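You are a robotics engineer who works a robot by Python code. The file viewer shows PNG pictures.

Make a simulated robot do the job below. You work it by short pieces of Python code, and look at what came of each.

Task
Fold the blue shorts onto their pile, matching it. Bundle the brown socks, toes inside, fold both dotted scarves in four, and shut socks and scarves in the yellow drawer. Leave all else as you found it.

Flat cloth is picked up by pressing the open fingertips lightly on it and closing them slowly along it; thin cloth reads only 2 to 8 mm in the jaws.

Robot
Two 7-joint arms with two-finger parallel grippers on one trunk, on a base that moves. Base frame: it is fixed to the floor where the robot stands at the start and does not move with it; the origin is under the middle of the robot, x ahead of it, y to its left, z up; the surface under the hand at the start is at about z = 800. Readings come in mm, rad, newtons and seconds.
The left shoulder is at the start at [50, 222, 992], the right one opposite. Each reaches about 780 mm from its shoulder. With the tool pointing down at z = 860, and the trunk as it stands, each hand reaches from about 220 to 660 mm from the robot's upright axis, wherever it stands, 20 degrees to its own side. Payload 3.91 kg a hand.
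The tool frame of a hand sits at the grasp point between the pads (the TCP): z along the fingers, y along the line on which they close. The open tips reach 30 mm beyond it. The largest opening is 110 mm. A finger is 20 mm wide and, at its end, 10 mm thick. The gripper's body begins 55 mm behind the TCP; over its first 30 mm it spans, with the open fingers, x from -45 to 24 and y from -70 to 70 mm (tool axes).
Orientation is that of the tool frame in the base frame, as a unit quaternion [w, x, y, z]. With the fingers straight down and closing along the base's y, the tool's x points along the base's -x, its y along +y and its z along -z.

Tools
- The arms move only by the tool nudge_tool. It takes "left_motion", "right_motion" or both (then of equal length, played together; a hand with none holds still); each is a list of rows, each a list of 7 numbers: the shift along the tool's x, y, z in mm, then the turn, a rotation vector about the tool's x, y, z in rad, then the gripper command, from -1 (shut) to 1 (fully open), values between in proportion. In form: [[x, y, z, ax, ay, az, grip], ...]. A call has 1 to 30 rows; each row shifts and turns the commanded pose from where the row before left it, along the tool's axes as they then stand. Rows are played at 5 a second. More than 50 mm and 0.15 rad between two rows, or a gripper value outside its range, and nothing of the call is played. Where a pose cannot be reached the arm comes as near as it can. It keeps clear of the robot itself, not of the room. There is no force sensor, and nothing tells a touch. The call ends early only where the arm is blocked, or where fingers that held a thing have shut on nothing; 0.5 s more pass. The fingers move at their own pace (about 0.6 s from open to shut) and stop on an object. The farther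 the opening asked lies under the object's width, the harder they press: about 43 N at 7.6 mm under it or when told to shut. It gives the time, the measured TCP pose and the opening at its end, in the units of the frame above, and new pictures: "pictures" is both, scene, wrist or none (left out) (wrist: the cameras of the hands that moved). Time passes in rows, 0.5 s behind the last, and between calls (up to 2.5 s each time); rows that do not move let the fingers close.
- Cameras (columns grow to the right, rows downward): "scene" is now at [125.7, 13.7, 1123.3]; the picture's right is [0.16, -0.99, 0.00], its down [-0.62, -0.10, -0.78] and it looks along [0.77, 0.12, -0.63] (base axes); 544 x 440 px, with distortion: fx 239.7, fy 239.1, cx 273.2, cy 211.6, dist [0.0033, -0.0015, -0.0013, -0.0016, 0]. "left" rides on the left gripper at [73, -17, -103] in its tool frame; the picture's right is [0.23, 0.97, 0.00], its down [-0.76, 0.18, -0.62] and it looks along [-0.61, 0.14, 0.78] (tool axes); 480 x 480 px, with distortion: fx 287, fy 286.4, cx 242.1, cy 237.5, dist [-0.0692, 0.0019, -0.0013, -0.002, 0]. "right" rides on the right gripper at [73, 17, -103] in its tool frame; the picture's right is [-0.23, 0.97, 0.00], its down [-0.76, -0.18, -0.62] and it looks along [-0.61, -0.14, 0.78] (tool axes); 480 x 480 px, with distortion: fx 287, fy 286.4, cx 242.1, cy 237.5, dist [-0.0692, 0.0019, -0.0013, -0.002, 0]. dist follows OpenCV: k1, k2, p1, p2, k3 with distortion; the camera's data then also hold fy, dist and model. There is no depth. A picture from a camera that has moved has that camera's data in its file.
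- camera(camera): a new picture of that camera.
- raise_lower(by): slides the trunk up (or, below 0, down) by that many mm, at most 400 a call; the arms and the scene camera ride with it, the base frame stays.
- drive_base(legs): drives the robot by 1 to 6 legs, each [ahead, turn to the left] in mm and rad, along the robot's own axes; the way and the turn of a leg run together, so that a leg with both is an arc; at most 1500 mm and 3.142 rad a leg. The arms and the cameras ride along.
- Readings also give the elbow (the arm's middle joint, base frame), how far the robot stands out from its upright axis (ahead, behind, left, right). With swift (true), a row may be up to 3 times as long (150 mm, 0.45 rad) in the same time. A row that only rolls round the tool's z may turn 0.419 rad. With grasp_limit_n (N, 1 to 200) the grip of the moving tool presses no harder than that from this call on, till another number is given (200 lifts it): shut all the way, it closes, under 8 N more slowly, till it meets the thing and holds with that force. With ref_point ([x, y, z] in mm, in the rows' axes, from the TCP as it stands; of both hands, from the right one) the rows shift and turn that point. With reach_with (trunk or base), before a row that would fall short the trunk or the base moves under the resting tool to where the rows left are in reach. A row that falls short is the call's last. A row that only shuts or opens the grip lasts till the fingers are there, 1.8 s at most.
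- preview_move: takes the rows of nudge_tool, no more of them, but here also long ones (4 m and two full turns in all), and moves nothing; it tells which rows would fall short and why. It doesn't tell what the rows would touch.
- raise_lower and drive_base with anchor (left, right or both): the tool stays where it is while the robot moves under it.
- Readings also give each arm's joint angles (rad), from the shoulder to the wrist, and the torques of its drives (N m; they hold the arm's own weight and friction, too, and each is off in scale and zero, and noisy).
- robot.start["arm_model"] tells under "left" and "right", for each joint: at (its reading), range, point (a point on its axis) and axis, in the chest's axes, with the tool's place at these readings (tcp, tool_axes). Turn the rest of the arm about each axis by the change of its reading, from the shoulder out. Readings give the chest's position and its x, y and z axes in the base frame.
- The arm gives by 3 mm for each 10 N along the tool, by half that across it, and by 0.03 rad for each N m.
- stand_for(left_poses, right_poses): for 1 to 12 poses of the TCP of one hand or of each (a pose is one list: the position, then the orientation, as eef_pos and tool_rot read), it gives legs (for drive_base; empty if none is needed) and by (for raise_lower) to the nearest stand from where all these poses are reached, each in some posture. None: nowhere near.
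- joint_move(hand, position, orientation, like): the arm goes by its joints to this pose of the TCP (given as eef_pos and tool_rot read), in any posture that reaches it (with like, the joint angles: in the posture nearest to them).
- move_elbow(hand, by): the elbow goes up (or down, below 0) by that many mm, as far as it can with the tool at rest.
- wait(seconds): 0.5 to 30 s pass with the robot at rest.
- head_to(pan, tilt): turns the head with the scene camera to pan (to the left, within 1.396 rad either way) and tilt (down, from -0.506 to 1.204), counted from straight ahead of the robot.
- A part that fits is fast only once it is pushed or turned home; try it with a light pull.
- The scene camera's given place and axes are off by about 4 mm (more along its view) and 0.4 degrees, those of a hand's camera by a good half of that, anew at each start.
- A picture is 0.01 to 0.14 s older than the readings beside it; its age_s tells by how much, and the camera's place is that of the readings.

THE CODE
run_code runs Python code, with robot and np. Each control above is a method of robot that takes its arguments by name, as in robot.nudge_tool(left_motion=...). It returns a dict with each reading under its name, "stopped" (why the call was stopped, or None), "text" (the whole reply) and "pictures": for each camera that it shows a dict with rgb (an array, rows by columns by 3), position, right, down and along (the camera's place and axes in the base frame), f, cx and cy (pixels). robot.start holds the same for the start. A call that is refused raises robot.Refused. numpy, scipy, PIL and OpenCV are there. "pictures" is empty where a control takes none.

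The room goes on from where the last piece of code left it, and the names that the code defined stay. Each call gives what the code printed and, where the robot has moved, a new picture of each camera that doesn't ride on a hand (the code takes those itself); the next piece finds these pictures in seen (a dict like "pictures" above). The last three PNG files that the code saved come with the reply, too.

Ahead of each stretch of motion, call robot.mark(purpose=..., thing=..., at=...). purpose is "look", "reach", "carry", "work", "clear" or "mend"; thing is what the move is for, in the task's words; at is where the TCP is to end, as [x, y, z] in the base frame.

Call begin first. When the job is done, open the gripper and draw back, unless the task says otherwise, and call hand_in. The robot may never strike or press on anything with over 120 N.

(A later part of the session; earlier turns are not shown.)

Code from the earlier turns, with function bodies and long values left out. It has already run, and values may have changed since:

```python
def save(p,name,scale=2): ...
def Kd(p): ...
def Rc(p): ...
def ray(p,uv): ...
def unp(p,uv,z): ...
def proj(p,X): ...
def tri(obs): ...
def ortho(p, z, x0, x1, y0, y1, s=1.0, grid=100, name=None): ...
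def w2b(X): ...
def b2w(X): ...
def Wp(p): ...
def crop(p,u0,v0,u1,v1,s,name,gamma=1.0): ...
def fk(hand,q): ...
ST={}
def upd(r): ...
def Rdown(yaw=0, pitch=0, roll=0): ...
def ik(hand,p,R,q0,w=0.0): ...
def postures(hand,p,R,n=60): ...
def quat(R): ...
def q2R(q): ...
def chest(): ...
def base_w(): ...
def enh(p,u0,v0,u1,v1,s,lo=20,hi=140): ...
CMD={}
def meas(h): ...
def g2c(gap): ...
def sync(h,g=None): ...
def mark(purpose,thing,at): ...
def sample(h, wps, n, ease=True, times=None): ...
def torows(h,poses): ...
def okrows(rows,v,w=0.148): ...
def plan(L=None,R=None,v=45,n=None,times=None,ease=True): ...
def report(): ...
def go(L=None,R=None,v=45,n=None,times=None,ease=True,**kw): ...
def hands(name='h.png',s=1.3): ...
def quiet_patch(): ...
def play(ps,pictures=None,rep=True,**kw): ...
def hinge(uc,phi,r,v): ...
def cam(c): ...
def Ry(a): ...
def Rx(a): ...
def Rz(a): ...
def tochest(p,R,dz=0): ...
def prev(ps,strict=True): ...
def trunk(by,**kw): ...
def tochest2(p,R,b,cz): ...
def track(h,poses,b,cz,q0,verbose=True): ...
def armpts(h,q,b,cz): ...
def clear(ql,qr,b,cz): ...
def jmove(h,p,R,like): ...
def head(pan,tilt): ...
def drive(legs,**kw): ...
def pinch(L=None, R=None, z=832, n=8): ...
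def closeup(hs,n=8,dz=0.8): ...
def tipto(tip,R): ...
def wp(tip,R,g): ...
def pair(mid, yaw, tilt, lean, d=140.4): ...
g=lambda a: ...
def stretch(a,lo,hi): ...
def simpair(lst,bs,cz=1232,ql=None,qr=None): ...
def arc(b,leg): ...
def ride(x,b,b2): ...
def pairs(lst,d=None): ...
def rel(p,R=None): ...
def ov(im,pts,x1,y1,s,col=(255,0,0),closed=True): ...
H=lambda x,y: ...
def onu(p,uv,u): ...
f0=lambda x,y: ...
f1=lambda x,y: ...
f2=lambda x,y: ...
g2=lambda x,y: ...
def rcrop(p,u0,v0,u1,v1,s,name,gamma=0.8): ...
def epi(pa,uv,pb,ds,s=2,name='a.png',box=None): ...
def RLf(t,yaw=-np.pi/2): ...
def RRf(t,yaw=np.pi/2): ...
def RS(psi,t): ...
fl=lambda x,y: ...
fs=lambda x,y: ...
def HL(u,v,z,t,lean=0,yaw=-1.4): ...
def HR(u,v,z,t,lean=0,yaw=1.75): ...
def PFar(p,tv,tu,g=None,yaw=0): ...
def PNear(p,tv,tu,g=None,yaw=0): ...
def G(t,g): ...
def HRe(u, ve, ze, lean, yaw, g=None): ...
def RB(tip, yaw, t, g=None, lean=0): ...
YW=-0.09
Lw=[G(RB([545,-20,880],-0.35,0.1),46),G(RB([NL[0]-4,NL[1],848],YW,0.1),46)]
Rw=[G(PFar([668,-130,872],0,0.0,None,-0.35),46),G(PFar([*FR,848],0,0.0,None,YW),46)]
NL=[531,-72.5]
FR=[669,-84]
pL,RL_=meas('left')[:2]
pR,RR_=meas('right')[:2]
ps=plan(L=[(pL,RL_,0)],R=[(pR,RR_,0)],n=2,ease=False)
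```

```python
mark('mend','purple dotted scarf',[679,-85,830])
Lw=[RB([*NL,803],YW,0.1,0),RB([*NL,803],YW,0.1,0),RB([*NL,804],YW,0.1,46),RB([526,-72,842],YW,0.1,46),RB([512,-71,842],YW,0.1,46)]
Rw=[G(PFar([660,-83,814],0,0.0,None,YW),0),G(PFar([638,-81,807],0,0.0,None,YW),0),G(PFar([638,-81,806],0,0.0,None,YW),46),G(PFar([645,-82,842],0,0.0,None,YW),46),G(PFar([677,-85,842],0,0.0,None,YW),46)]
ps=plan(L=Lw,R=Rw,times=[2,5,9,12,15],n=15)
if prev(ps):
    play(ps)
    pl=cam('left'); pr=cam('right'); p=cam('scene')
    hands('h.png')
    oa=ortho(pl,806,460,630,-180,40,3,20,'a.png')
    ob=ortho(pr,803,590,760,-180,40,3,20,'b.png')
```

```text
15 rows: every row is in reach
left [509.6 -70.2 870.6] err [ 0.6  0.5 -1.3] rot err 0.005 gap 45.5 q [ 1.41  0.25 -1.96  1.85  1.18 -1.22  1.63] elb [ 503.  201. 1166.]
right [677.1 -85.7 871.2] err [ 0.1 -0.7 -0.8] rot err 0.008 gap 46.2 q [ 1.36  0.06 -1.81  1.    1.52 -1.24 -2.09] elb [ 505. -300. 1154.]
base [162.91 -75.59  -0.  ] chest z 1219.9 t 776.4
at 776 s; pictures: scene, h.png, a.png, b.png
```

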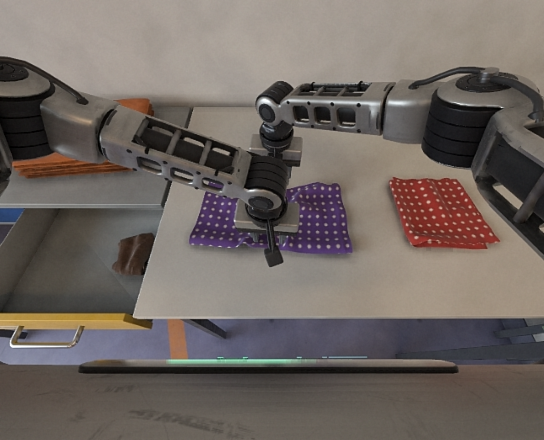

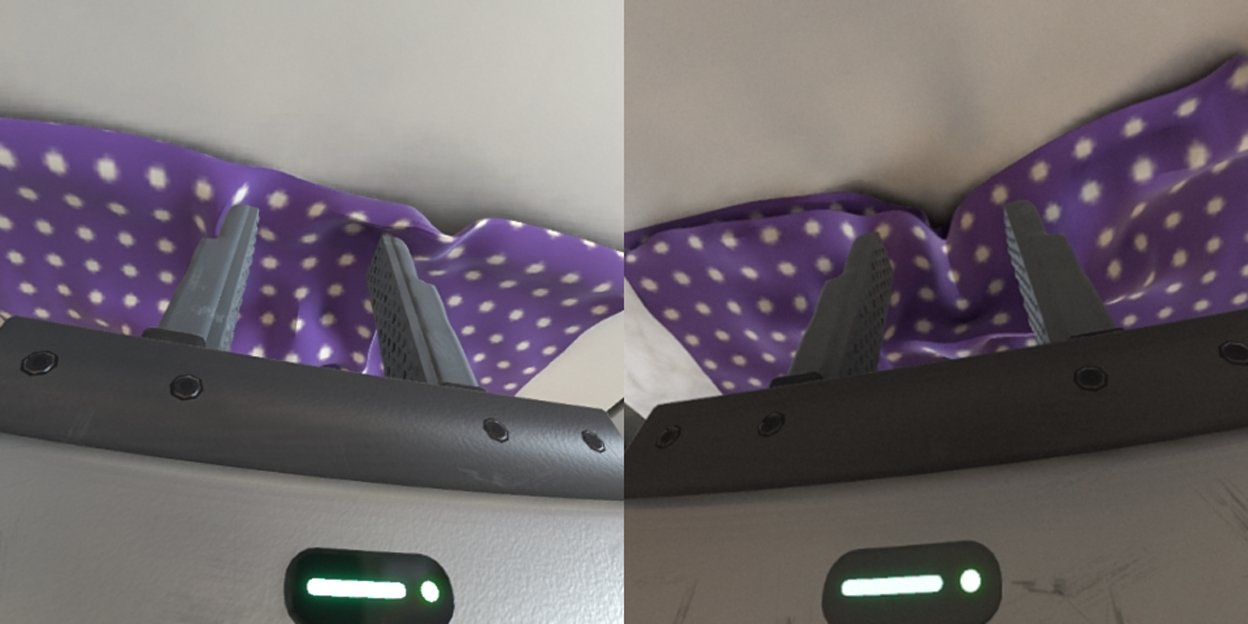

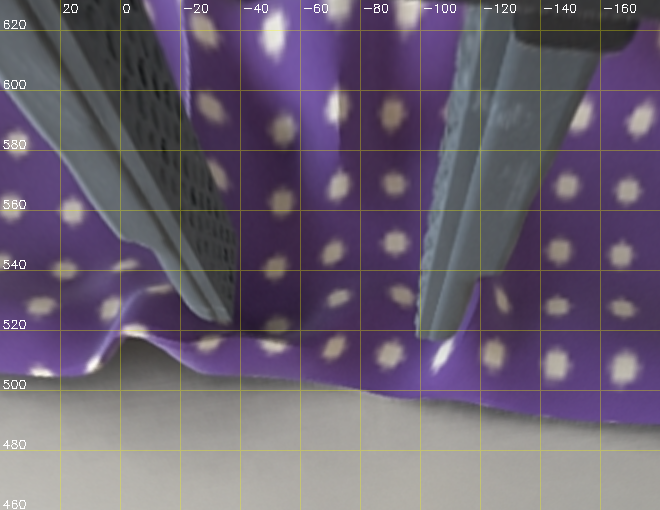

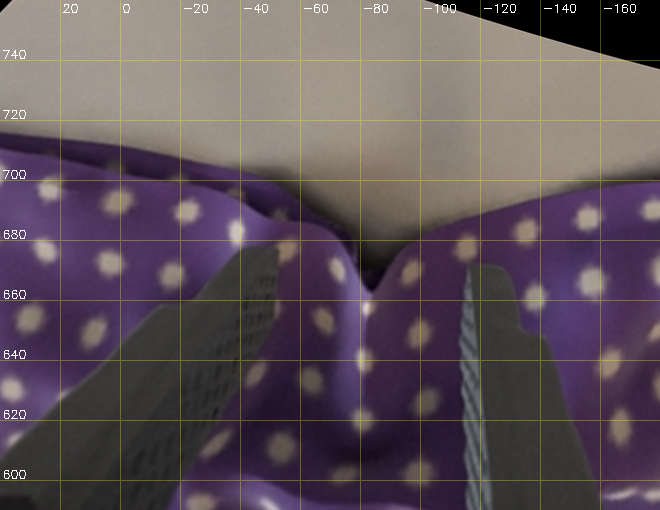

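```python
crop(pr,130,110,340,290,5,'a.png',0.45)
o=ortho(p,803,420,800,-340,200,1.8,50,'o.png')
print(pr['position'])
```

```text
[ 748.4  -109.22  974.3 ]
at 776 s; pictures: a.png, o.png
```

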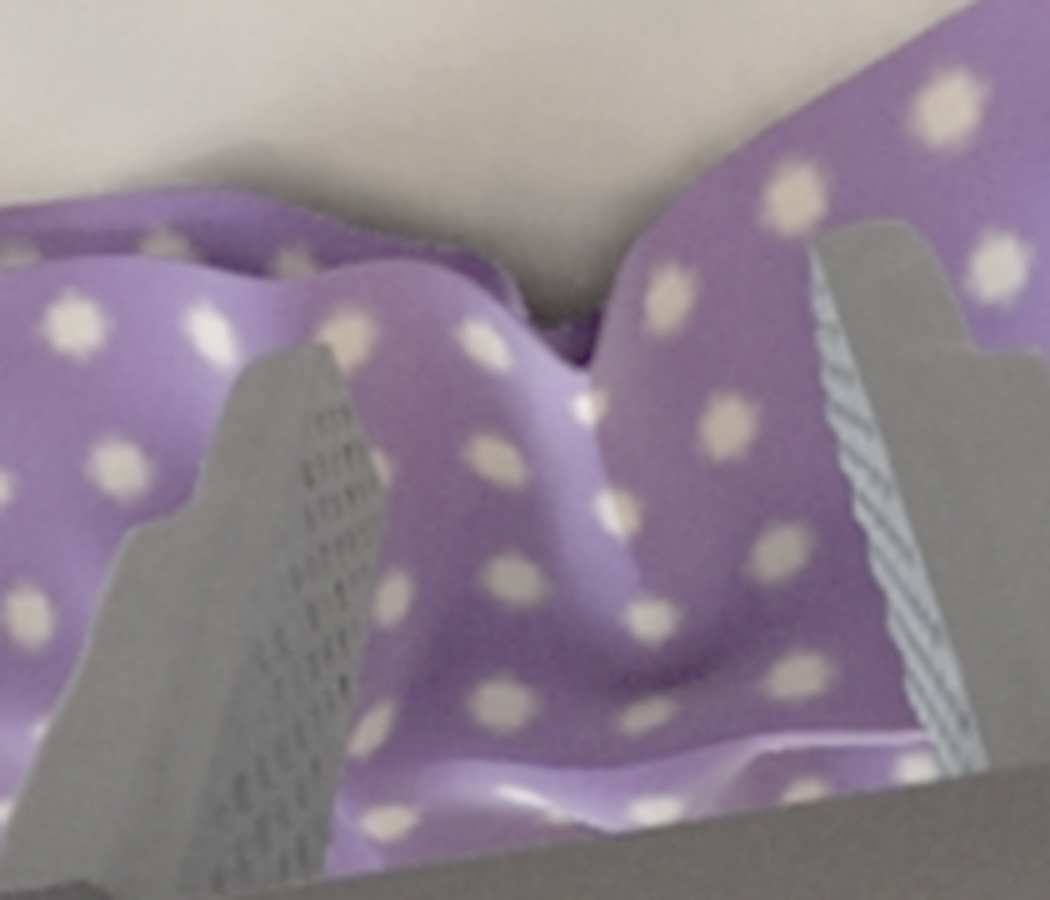

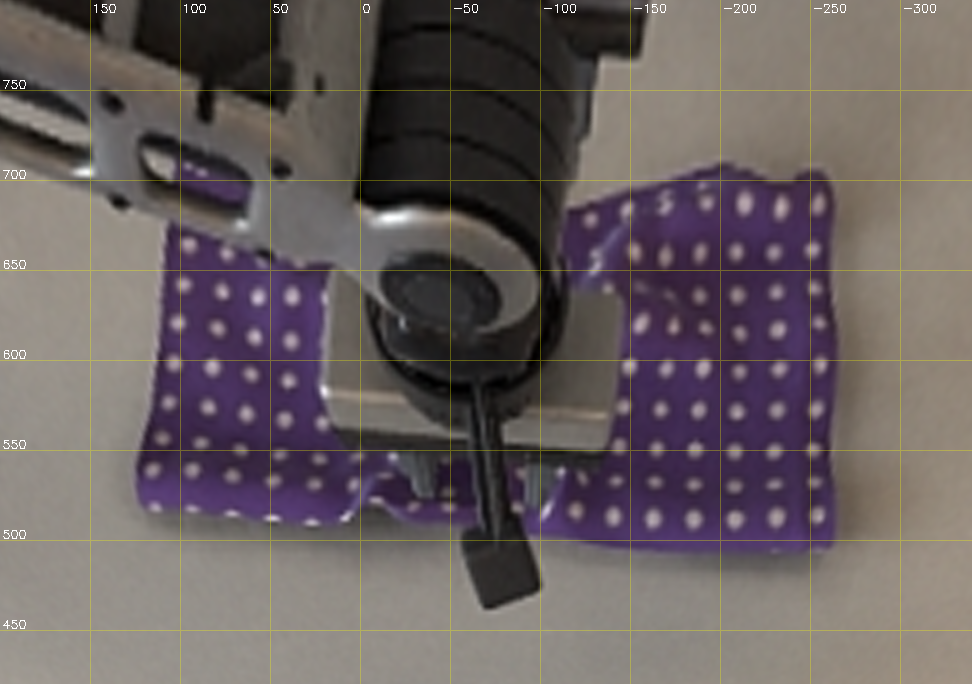

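```python
NL=[512,-71]; FR=[662,-84]
def safeplay(ps,**k):
    try: play(ps,**k); return True
    except Exception as e:
        print('!!',e); return False
ps=plan(L=[RB([*NL,799.6],YW,0.1)],R=[PFar([*FR,798.2],0,0.0,None,YW)],n=6)
if prev(ps):
    play(ps,rep=False)
    ps=plan(L=[RB([*NL,800.2],YW,0.1,14),RB([*NL,800.2],YW,0.1,0),RB([*NL,800.2],YW,0.1,0)],R=[G(PFar([*FR,798.8],0,0.0,None,YW),14)]+[G(PFar([*FR,798.8],0,0.0,None,YW),0)]*2,times=[8,9,11],n=11,ease=False)
    ok=safeplay(ps)
    pl=cam('left'); pr=cam('right')
    hands('h.png')
    crop(pr,130,90,340,270,5,'a.png',0.45)
```

```text
6 rows: every row is in reach
left [508.8 -70.9 832.4] err [-0.2 -0.1  2.3] rot err 0.006 gap 1.8 q [ 1.34  0.22 -2.01  1.77  1.11 -1.15  1.62] elb [ 500.  192. 1144.]
right [662.6 -83.3 832.3] err [0.6 0.7 3.5] rot err 0.006 gap 3.8 q [ 1.28  0.04 -1.83  0.98  1.48 -1.18 -2.07] elb [ 499. -295. 1131.]
base [162.91 -75.59  -0.  ] chest z 1220.6 t 786.7
at 787 s; pictures: scene, h.png, a.png
```

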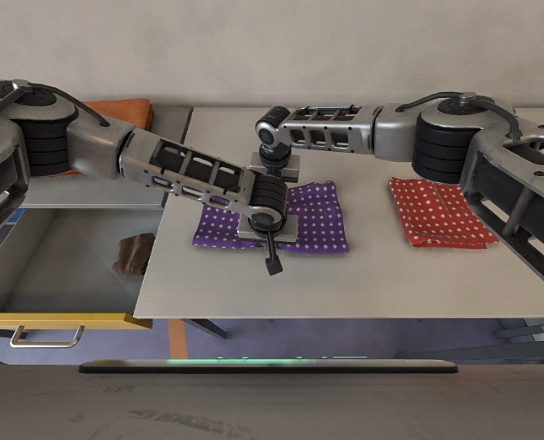

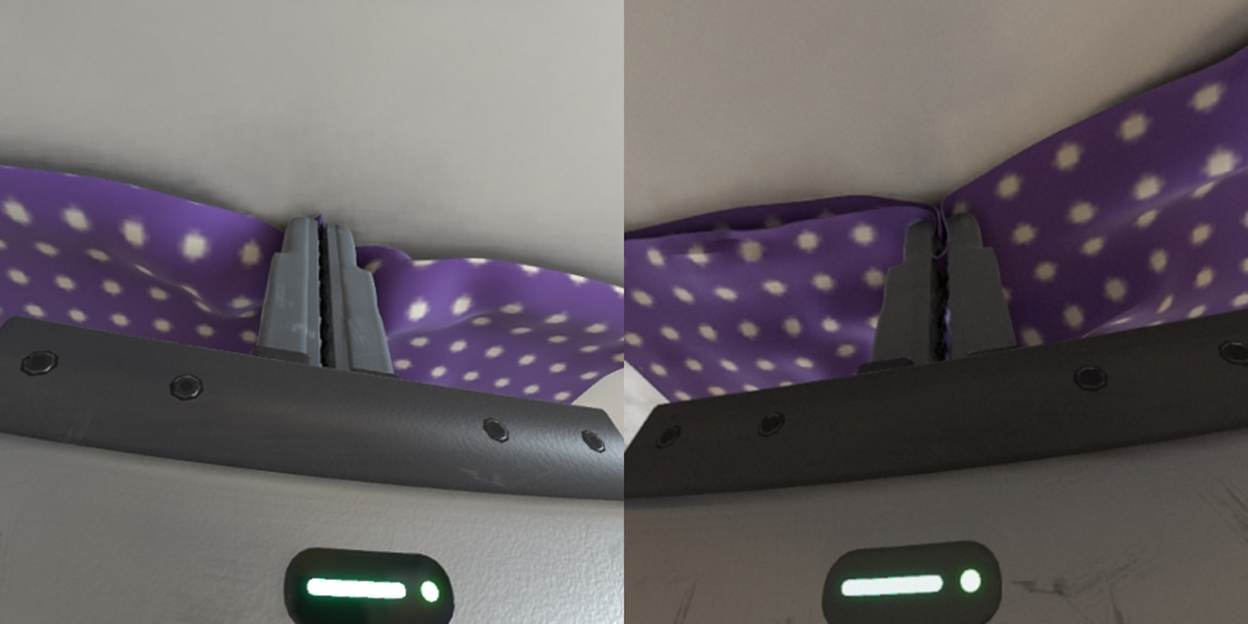

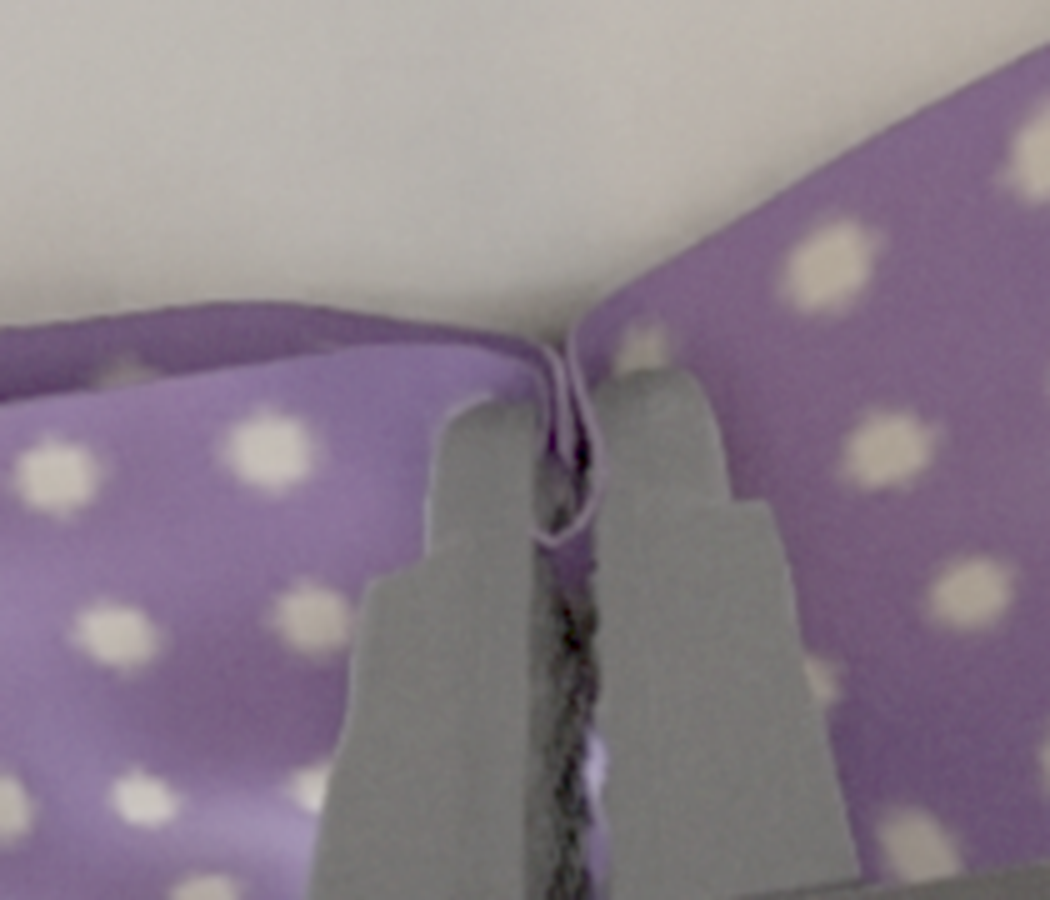

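```python
mark('work','purple dotted scarf',[587,-77,1060])
ps=plan(L=[RB([NL[0],NL[1],900],YW,0.1,0)],R=[G(PFar([FR[0],FR[1],900],0,0.0,None,YW),0)],n=8)
if prev(ps):
    play(ps)
    pl=cam('left'); pr=cam('right'); p=cam('scene')
    hands('h.png')
    crop(p,170,130,380,290,5,'c.png',0.6)
```

```text
8 rows: every row is in reach
left [509.4 -70.4 928.6] err [ 0.3  0.4 -1.3] rot err 0.006 gap 1.8 q [ 1.52  0.28 -1.88  1.94  1.31 -1.29  1.63] elb [ 506.  207. 1201.]
right [661.7 -84.2 929.1] err [-0.3 -0.2 -0.9] rot err 0.004 gap 3.1 q [ 1.47  0.13 -1.76  1.2   1.55 -1.34 -1.98] elb [ 510. -321. 1186.]
base [162.91 -75.59  -0.  ] chest z 1220.4 t 788.8
at 789 s; pictures: scene, h.png, c.png
```

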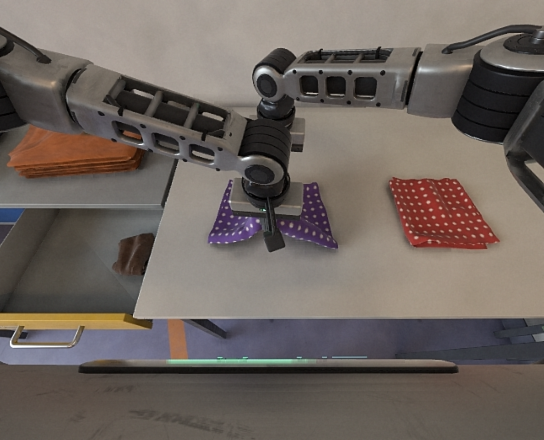

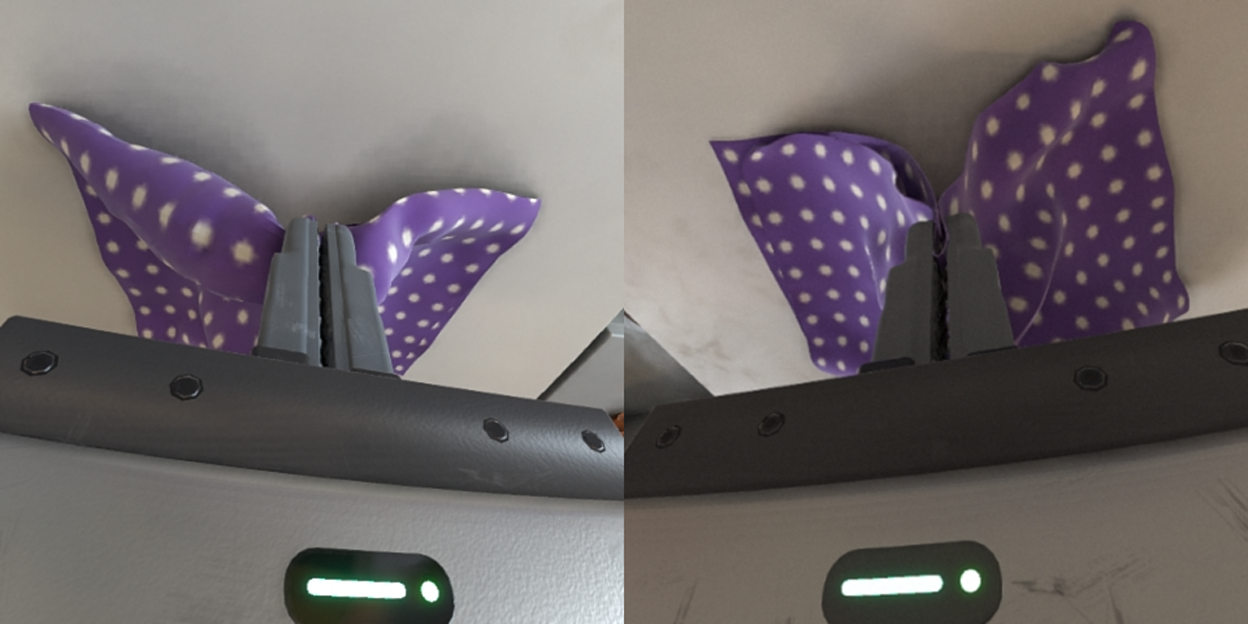

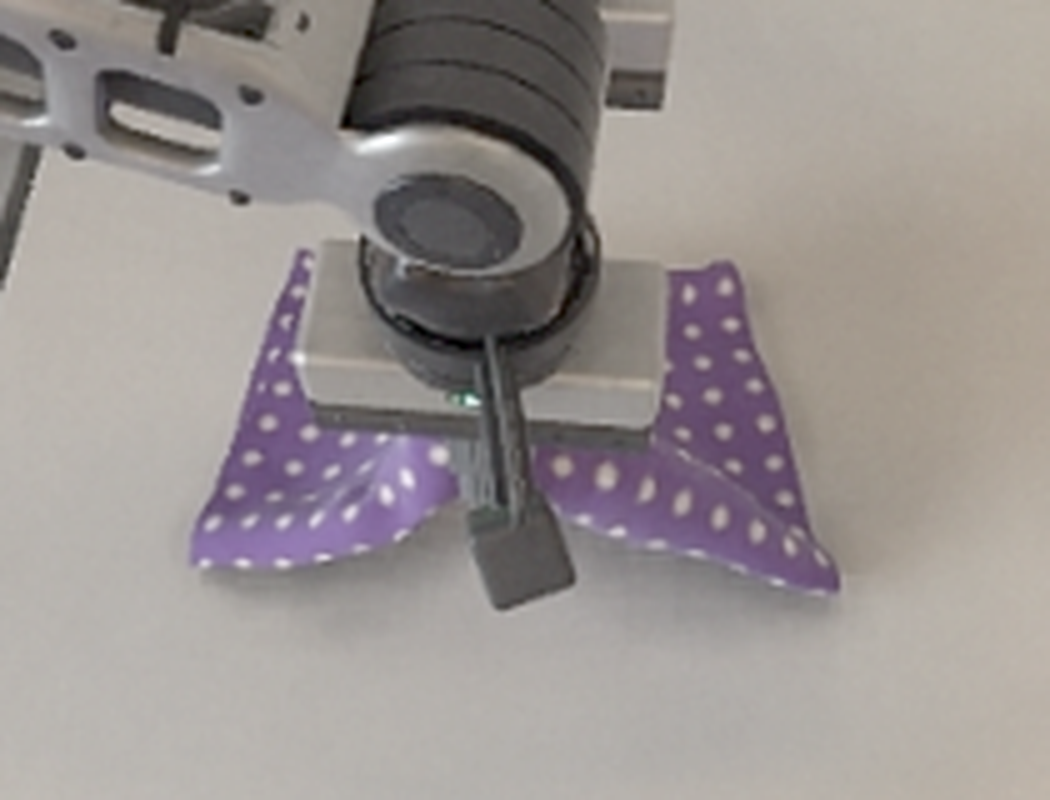

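```python
def PR(c,z,yaw,d,tL=0.0,tR=0.0,t=0.0,g=0):
    # left hand at -d/2 along the pair axis, right at +d/2; yaw=0: axis = +u ; yaw=-pi/2: side by side
    a=np.array([np.cos(yaw),np.sin(yaw)]); c=np.array(c,float)
    RL=Ry(-t)@Rz(yaw)@PNear([0,0,0],0,tL)[1]; RR=Ry(-t)@Rz(yaw)@PFar([0,0,0],0,tR)[1]
    pl_=np.r_[c-a*d/2,z]; pr_=np.r_[c+a*d/2,z]
    return (pl_-30*RL[:,2],RL,g),(pr_-30*RR[:,2],RR,g)
print(PR([540,-76],1040,-np.pi/2,170,t=0.3)[0][1].round(2),HL(0,0,0,0.3,0,-np.pi/2)[1].round(2))
W=[PR([587,-77],1015,YW,168,0.08,0),PR([575,-77],1040,-0.6,170,0.05,0),PR([555,-76],1040,-np.pi/2,170,0.03,-0.03)]
ps=plan(L=[w[0] for w in W],R=[w[1] for w in W],times=[8,14,24],n=24)
if prev(ps):
    play(ps)
    pl=cam('left'); pr=cam('right'); p=cam('scene')
    hands('h.png')
    save(p,'s.png',2)
```

```text
[[-0.    0.96  0.3 ]
 [ 1.    0.    0.  ]
 [-0.    0.3  -0.96]] [[-0.    0.96  0.3 ]
 [ 1.    0.    0.  ]
 [-0.    0.3  -0.96]]
24 rows: every row is in reach
left [ 554.8   10.6 1068.1] err [-0.2  0.7 -1.9] rot err 0.006 gap 1.8 q [ 1.69  0.59 -1.58  1.94  1.69 -1.55 -0.22] elb [ 471.  293. 1251.]
right [ 555.2 -163.  1068.7] err [ 0.2 -1.1 -1.3] rot err 0.006 gap 3.1 q [ 1.79  0.57 -1.7   1.93  1.75 -1.47 -0.24] elb [ 470. -445. 1274.]
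base [162.91 -75.59  -0.  ] chest z 1220.1 t 794.1
at 795 s; pictures: scene, h.png, s.png
```

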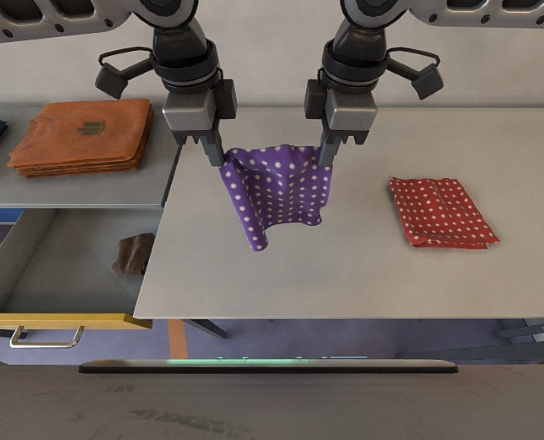

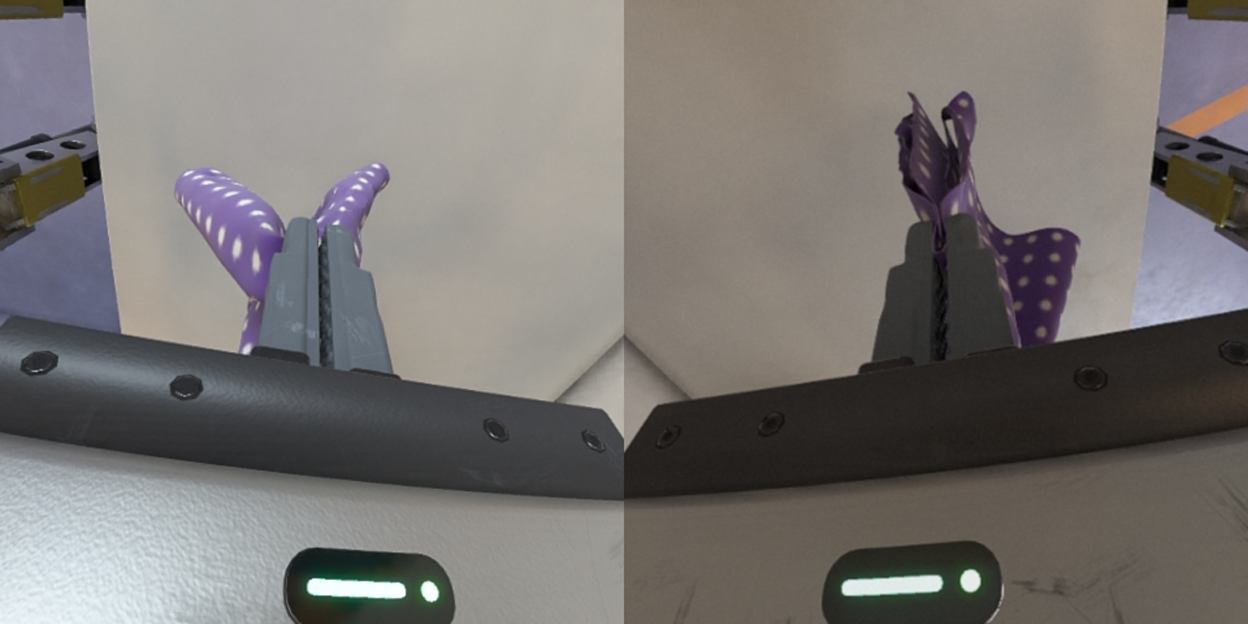

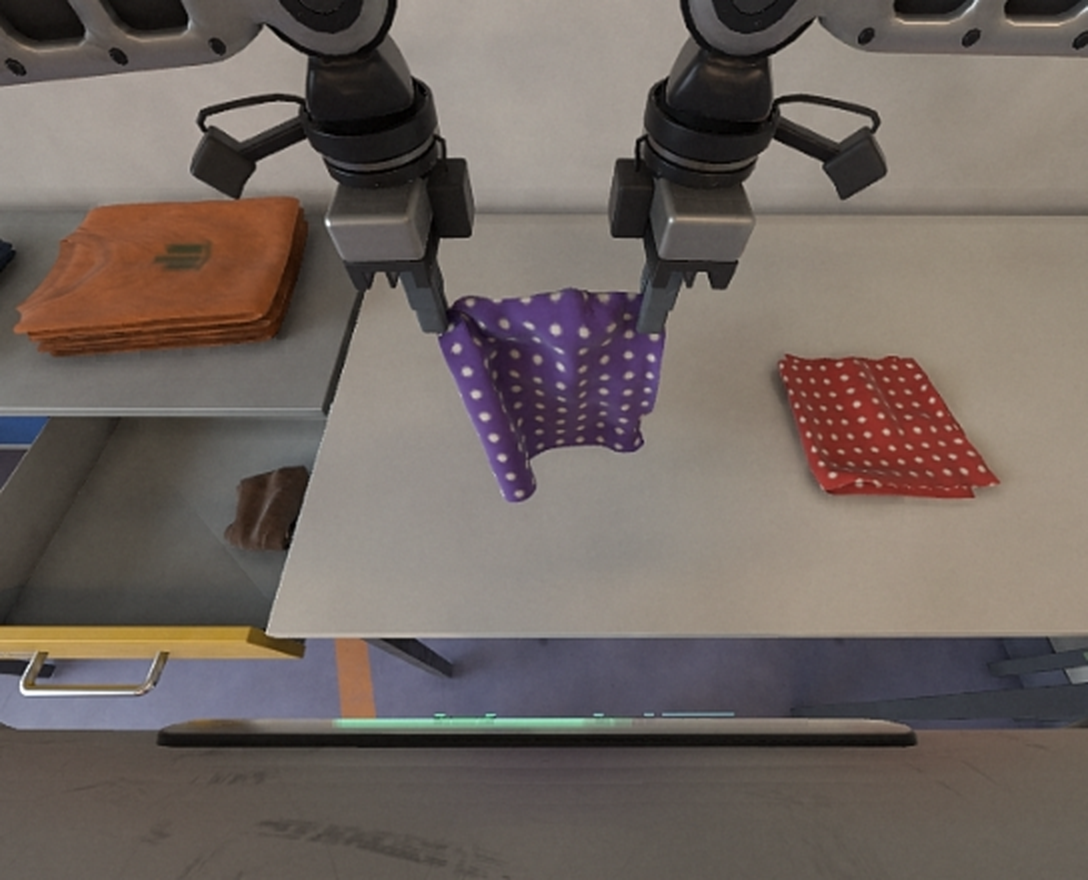

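```python
mark('carry','purple dotted scarf',[400,510,1070])
b=base_w(); legs=[[-248,-1.55],[-425,0],[0,1.55]]
for l in legs:
    b=arc(b,l); print(np.round(b,2))
drive(legs); print(ST['stopped'])
pl=cam('left'); pr=cam('right'); p=cam('scene')
hands('h.png'); save(p,'s.png',2)
```

```text
[ 3.26 81.4  -1.55]
[ -4.73 506.32  -1.55]
[ -4.73 506.32  -0.  ]
['cut short: leg 1'] None
left [ 389.2  595.5 1068. ] err [0. 0. 0.] rot err 0.000 gap 1.8 q [ 1.69  0.59 -1.58  1.94  1.69 -1.55 -0.22] elb [ 305.  878. 1250.]
right [ 390.6  421.7 1068.6] err [0. 0. 0.] rot err 0.000 gap 3.1 q [ 1.79  0.57 -1.69  1.93  1.75 -1.47 -0.24] elb [ 306.  139. 1274.]
base [ -2.64 504.58   0.  ] chest z 1220.1 t 805.1
None
at 805 s; pictures: scene, h.png, s.png
```

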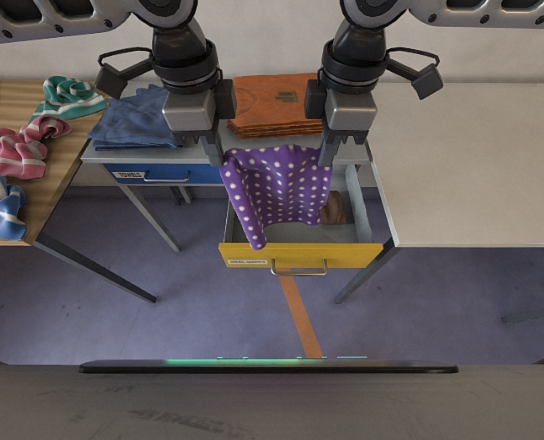

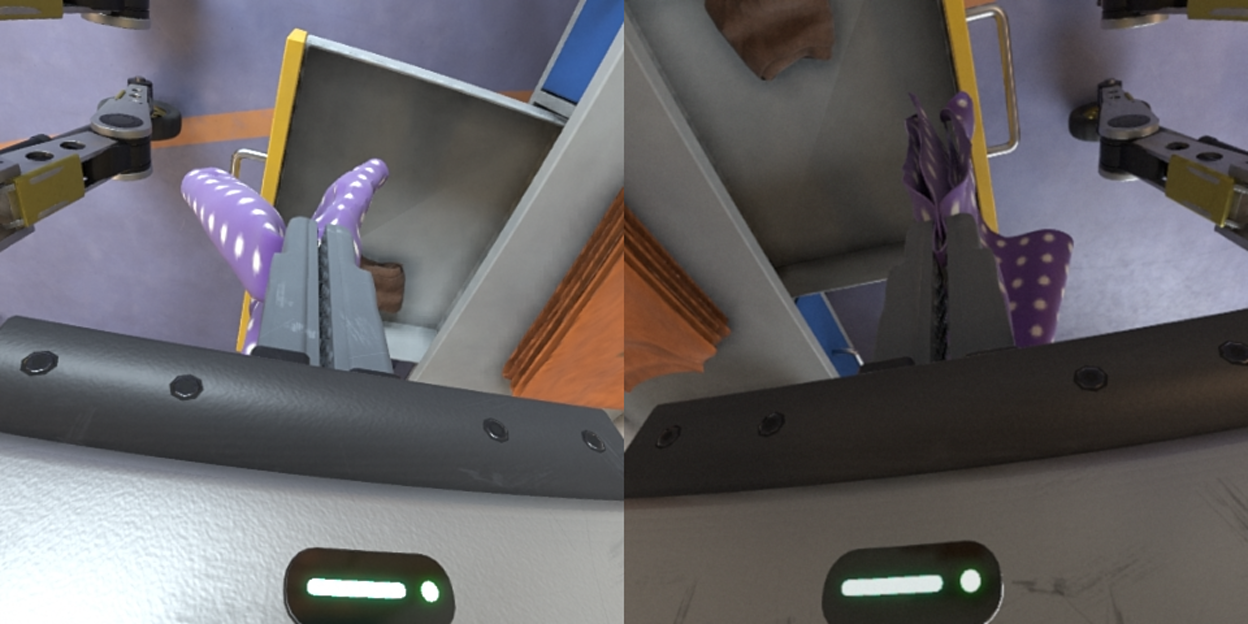

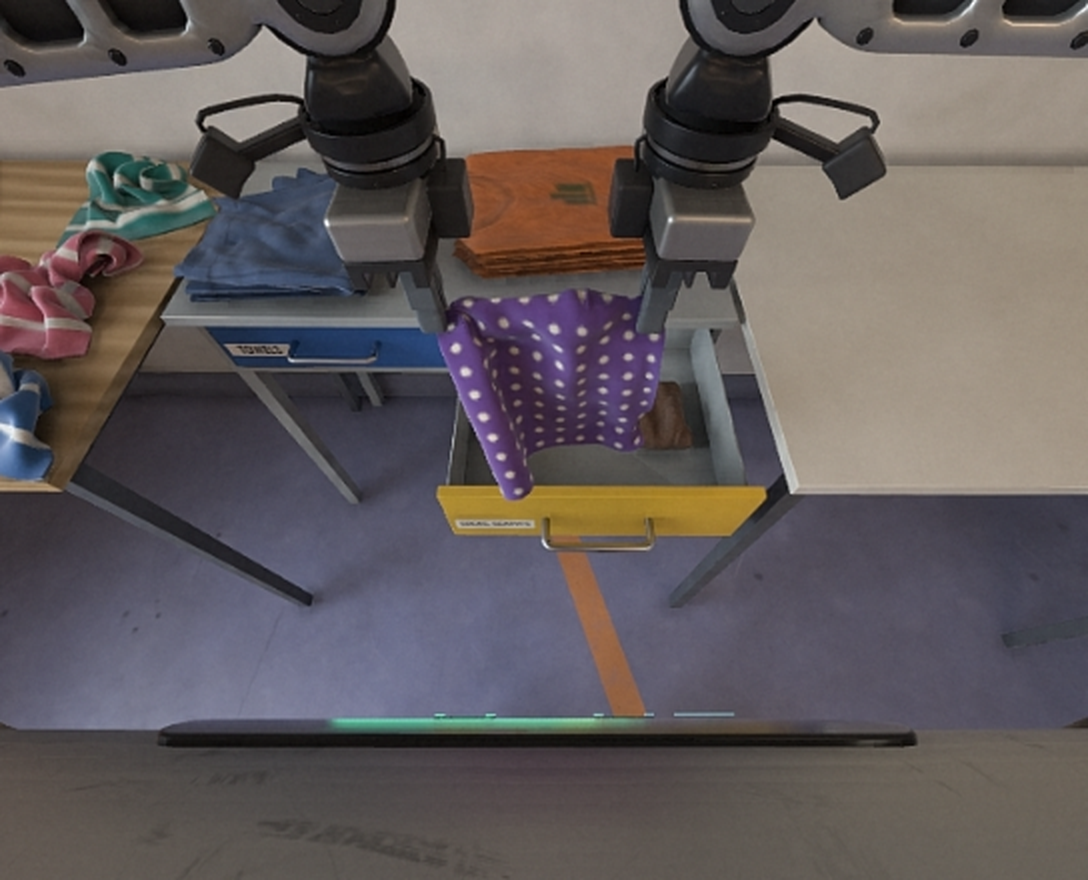

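```python
s=1.3
def hl(x,y): return (x/s,y/s)
def hr(x,y): return ((x-624)/s,y/s)
print('near tube tip',tri([(p,(516/2,497/2)),(pl,hl(190,178)),(pr,hr(1070,240))]))
print('near right corner',tri([(p,(640/2,447/2)),(pr,hr(962,97))]))
tipL=np.array([389,595,1038.])
o_,d_=ray(pl,hl(380,165)) if len(ray(pl,hl(380,165)))==2 else (pl['position'],ray(pl,hl(380,165)))
for L_ in (170,180,190):
    ts=np.linspace(150,450,601); X=o_+ts[:,None]*d_/np.linalg.norm(d_); i=np.argmin(abs(np.linalg.norm(X-tipL,axis=1)-L_)); print('far tube tip',L_,X[i].round())
print('front top-left outer',tri([(p,(438/2,487/2)),(pl,hl(306,31))]))
for z in (776,): 
    print('front inner edge',unp(pl,hl(306,34),z),unp(pl,hl(277,200),z),unp(pr,hr(968,10),z),unp(pr,hr(940,0),z))
print('slab edge',unp(pl,hl(624,30),800),unp(pl,hl(415,378),800))
print('left wall top',unp(pl,hl(312,44),755),unp(pl,hl(560,120),755))
print('socks left',unp(pr,hr(832,55),660),unp(pr,hr(765,78),660))
```

```text
near tube tip (array([300.33, 536.78, 880.14]), [array([-0.3,  3. ]), array([-0.9,  4. ]), array([-4.7,  3.6])])
near right corner (array([368.81, 402.97, 871.76]), [array([0.6, 0.4]), array([-0.6,  1.7])])
far tube tip 170 [444. 585. 877.]
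far tube tip 180 [446. 582. 868.]
far tube tip 190 [449. 580. 858.]
front top-left outer (array([369.74, 647.86, 763.87]), [array([-1.3,  0.7]), array([1. , 3.4])])
front inner edge [[368.44 649.35 776.  ]] [[371.08 490.68 776.  ]] [[347.93 353.66 776.  ]] [[369.52 341.75 776.  ]]
slab edge [[626.25 728.53 800.  ]] [[629.45 264.59 800.  ]]
left wall top [[375.4  641.67 755.  ]] [[643.41 644.11 755.  ]]
socks left [[501.35 363.76 660.  ]] [[588.99 366.44 660.  ]]
at 805 s; pictures: none, as the robot has not moved
```

```python
mark('carry','purple dotted scarf',[568,503,692])
SS=-np.pi/2
def side(u,z,t,v=503,d=170,g=0): return PR([u,v],z,SS,d,0.03,-0.03,t,g)
W=[side(287,1015,-0.25)]
ps=plan(L=[w[0] for w in W],R=[w[1] for w in W],n=7)
path=[(287,905,-0.25),(370,872,-0.2),(450,805,-0.05),(520,728,0.15),(560,690,0.28),(578,665,0.35)]
b=base_w()
for h,i,q0 in (('left',0,np.array(ST['left_joint angles'])),('right',1,np.array(ST['right_joint angles']))):
    track(h,[side(*q)[i][:2] for q in path],b,1110,q0)
print(prev(ps))
```

```text
left [294. 589. 934.] [ 1.62  0.61 -1.59  2.12  1.86 -1.54 -0.07] m 0.40 e 0.0 0.00 elb [ 303.  881. 1122.] wr [ 341.  595. 1118.]
left [376. 589. 901.] [ 1.57  0.55 -1.65  1.82  1.75 -1.53 -0.3 ] m 0.48 e 0.0 0.00 elb [ 312.  864. 1109.] wr [ 414.  595. 1088.]
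left [451. 589. 835.] [ 1.48  0.46 -1.73  1.57  1.55 -1.37 -0.46] m 0.64 e 0.0 0.00 elb [ 322.  841. 1083.] wr [ 461.  595. 1025.]
left [516. 589. 758.] [ 1.36  0.35 -1.81  1.32  1.33 -1.12 -0.52] m 0.76 e 0.0 0.00 elb [ 326.  812. 1046.] wr [487. 595. 945.]
left [552. 589. 719.] [ 1.29  0.28 -1.84  1.14  1.21 -0.96 -0.53] m 0.68 e 0.0 0.00 elb [ 326.  790. 1023.] wr [499. 595. 901.]
left [568. 589. 693.] [ 1.23  0.23 -1.86  1.02  1.14 -0.86 -0.52] m 0.63 e 0.0 0.00 elb [ 323.  776. 1007.] wr [503. 595. 872.]
right [294. 417. 934.] [ 1.73  0.61 -1.71  2.12  1.91 -1.46 -0.1 ] m 0.39 e 0.0 0.00 elb [ 299.  127. 1147.] wr [ 341.  411. 1118.]
right [376. 417. 901.] [ 1.66  0.54 -1.76  1.83  1.81 -1.45 -0.32] m 0.56 e 0.0 0.00 elb [ 311.  145. 1131.] wr [ 414.  411. 1088.]
right [451. 417. 835.] [ 1.56  0.45 -1.84  1.57  1.62 -1.29 -0.46] m 0.71 e 0.0 0.00 elb [ 323.  170. 1102.] wr [ 461.  411. 1025.]
right [516. 417. 758.] [ 1.42  0.35 -1.91  1.32  1.4  -1.06 -0.51] m 0.65 e 0.0 0.00 elb [ 330.  199. 1062.] wr [487. 411. 945.]
right [552. 417. 719.] [ 1.34  0.27 -1.95  1.14  1.28 -0.9  -0.51] m 0.62 e 0.0 0.00 elb [ 330.  221. 1037.] wr [499. 411. 901.]
right [568. 417. 693.] [ 1.28  0.22 -1.97  1.03  1.21 -0.81 -0.5 ] m 0.60 e 0.0 0.00 elb [ 327.  236. 1019.] wr [503. 411. 872.]
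7 rows: every row is in reach
True
at 805 s; pictures: scene
```

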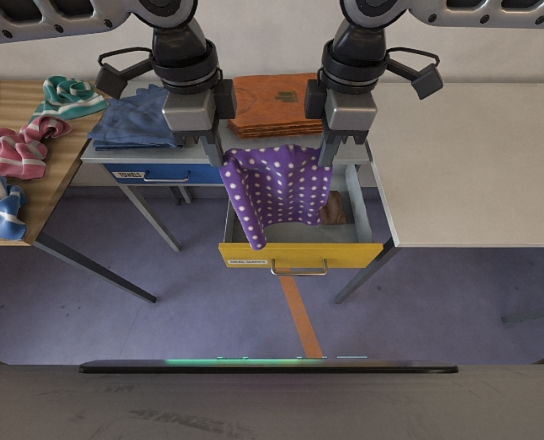

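```python
play(ps,rep=False)
trunk(-110)
pl=cam('left'); pr=cam('right'); p=cam('scene')
hands('h.png'); save(p,'s.png',2)
```

```text
left [294.  589.4 934.6] err [0. 0. 0.] rot err 0.000 gap 1.8 q [ 1.61  0.61 -1.59  2.12  1.86 -1.54 -0.06] elb [ 304.  881. 1121.]
right [294.9 417.4 934.6] err [0. 0. 0.] rot err 0.000 gap 3.1 q [ 1.72  0.62 -1.7   2.13  1.91 -1.46 -0.1 ] elb [ 302.  126. 1146.]
base [ -2.64 504.58   0.  ] chest z 1110.2 t 809.3
at 810 s; pictures: scene, h.png, s.png
```

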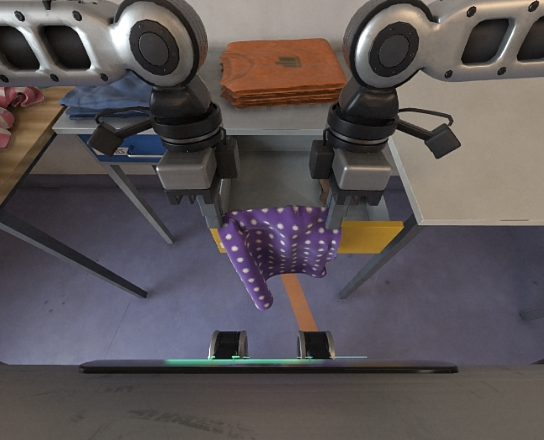

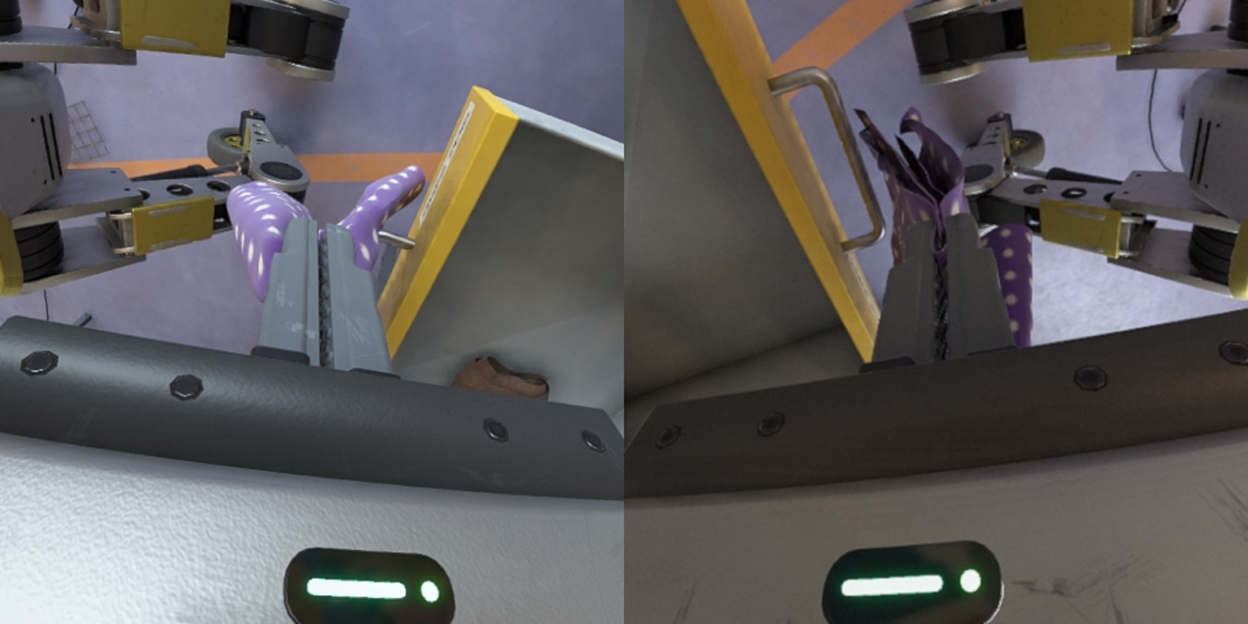

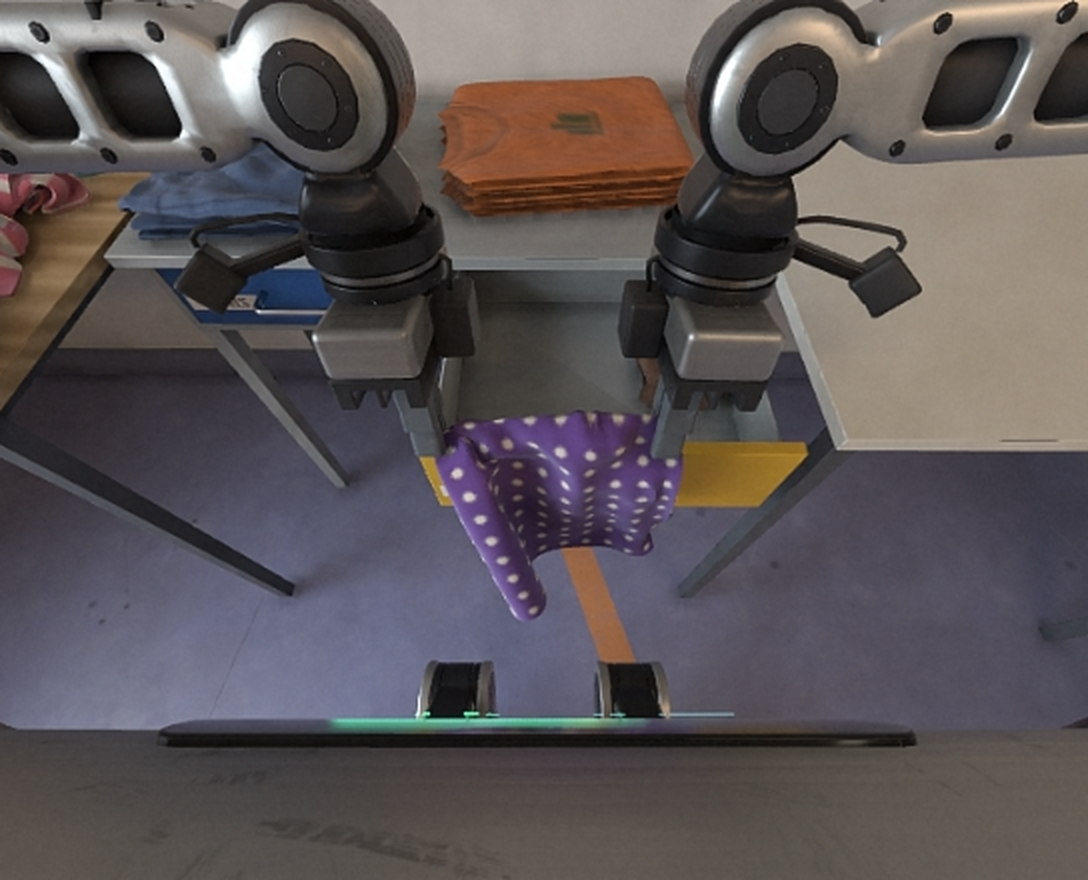

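```python
W=[side(*q) for q in [(370,872,-0.2),(450,808,-0.08)]]
ps=plan(L=[w[0] for w in W],R=[w[1] for w in W],n=10)
if prev(ps):
    play(ps)
    pl=cam('left'); pr=cam('right'); p=cam('scene')
    hands('h.png'); crop(p,170,110,400,290,4,'c.png',0.7)
```

```text
10 rows: every row is in reach
left [452.8 588.7 837.2] err [ 0.4 -0.2 -0.7] rot err 0.004 gap 1.8 q [ 1.47  0.45 -1.7   1.54  1.57 -1.41 -0.48] elb [ 325.  838. 1079.]
right [452.5 416.5 838. ] err [ 0.1 -0.6  0.1] rot err 0.007 gap 3.1 q [ 1.55  0.46 -1.81  1.56  1.64 -1.33 -0.47] elb [ 327.  171. 1099.]
base [ -2.64 504.58   0.  ] chest z 1110.2 t 812.1
at 813 s; pictures: scene, h.png, c.png
```

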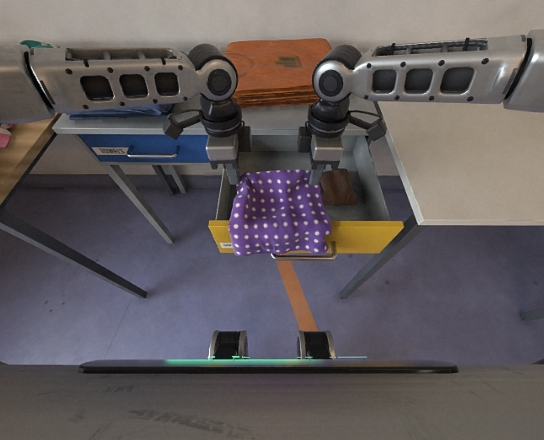

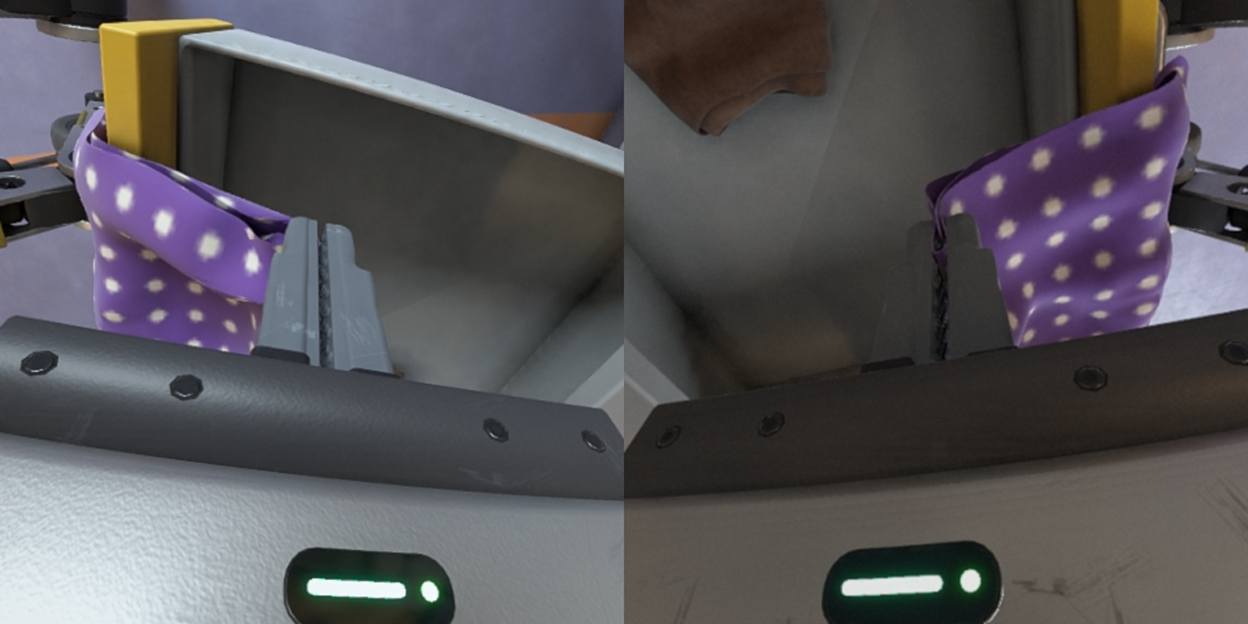

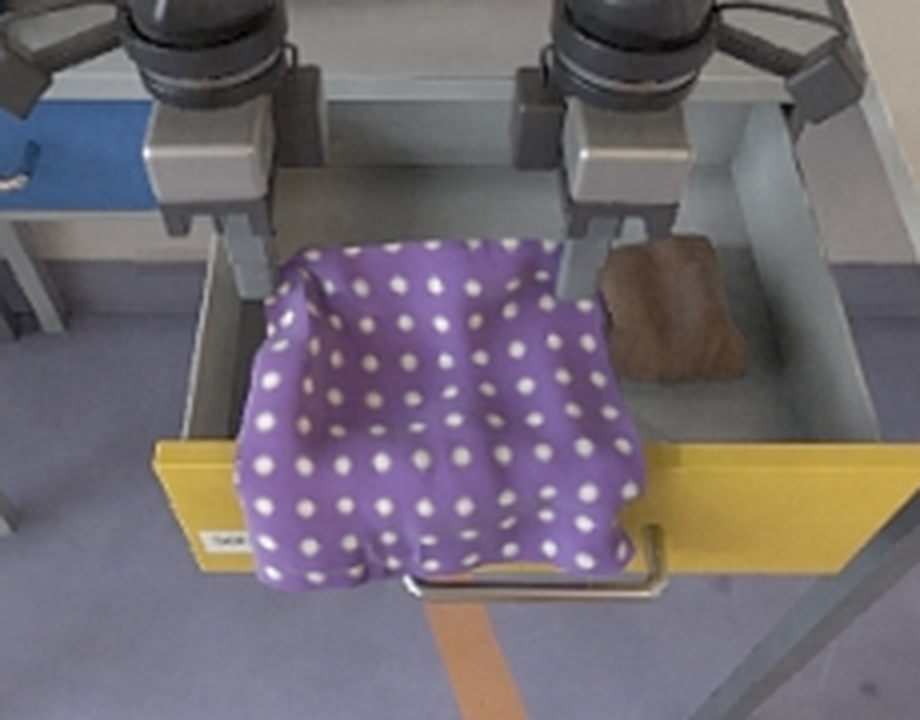

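```python
W=[side(*q) for q in [(525,745,0.14),(562,698,0.28),(579,665,0.35)]]
ps=plan(L=[w[0] for w in W],R=[w[1] for w in W],times=[6,10,14],n=14)
if prev(ps):
    play(ps)
    pl=cam('left'); pr=cam('right'); p=cam('scene')
    hands('h.png'); crop(p,170,110,400,290,4,'c.png',0.7)
```

```text
14 rows: every row is in reach
left [568.8 588.5 692. ] err [ 0.1 -0.4 -1.2] rot err 0.006 gap 1.8 q [ 1.21  0.23 -1.82  1.01  1.11 -0.88 -0.53] elb [ 322.  776. 1002.]
right [568.9 416.3 694.1] err [ 0.2 -0.8  0.9] rot err 0.007 gap 3.1 q [ 1.26  0.24 -1.93  1.05  1.16 -0.83 -0.48] elb [ 328.  231. 1015.]
base [ -2.64 504.58   0.  ] chest z 1110.3 t 816.3
at 816 s; pictures: scene, h.png, c.png
```

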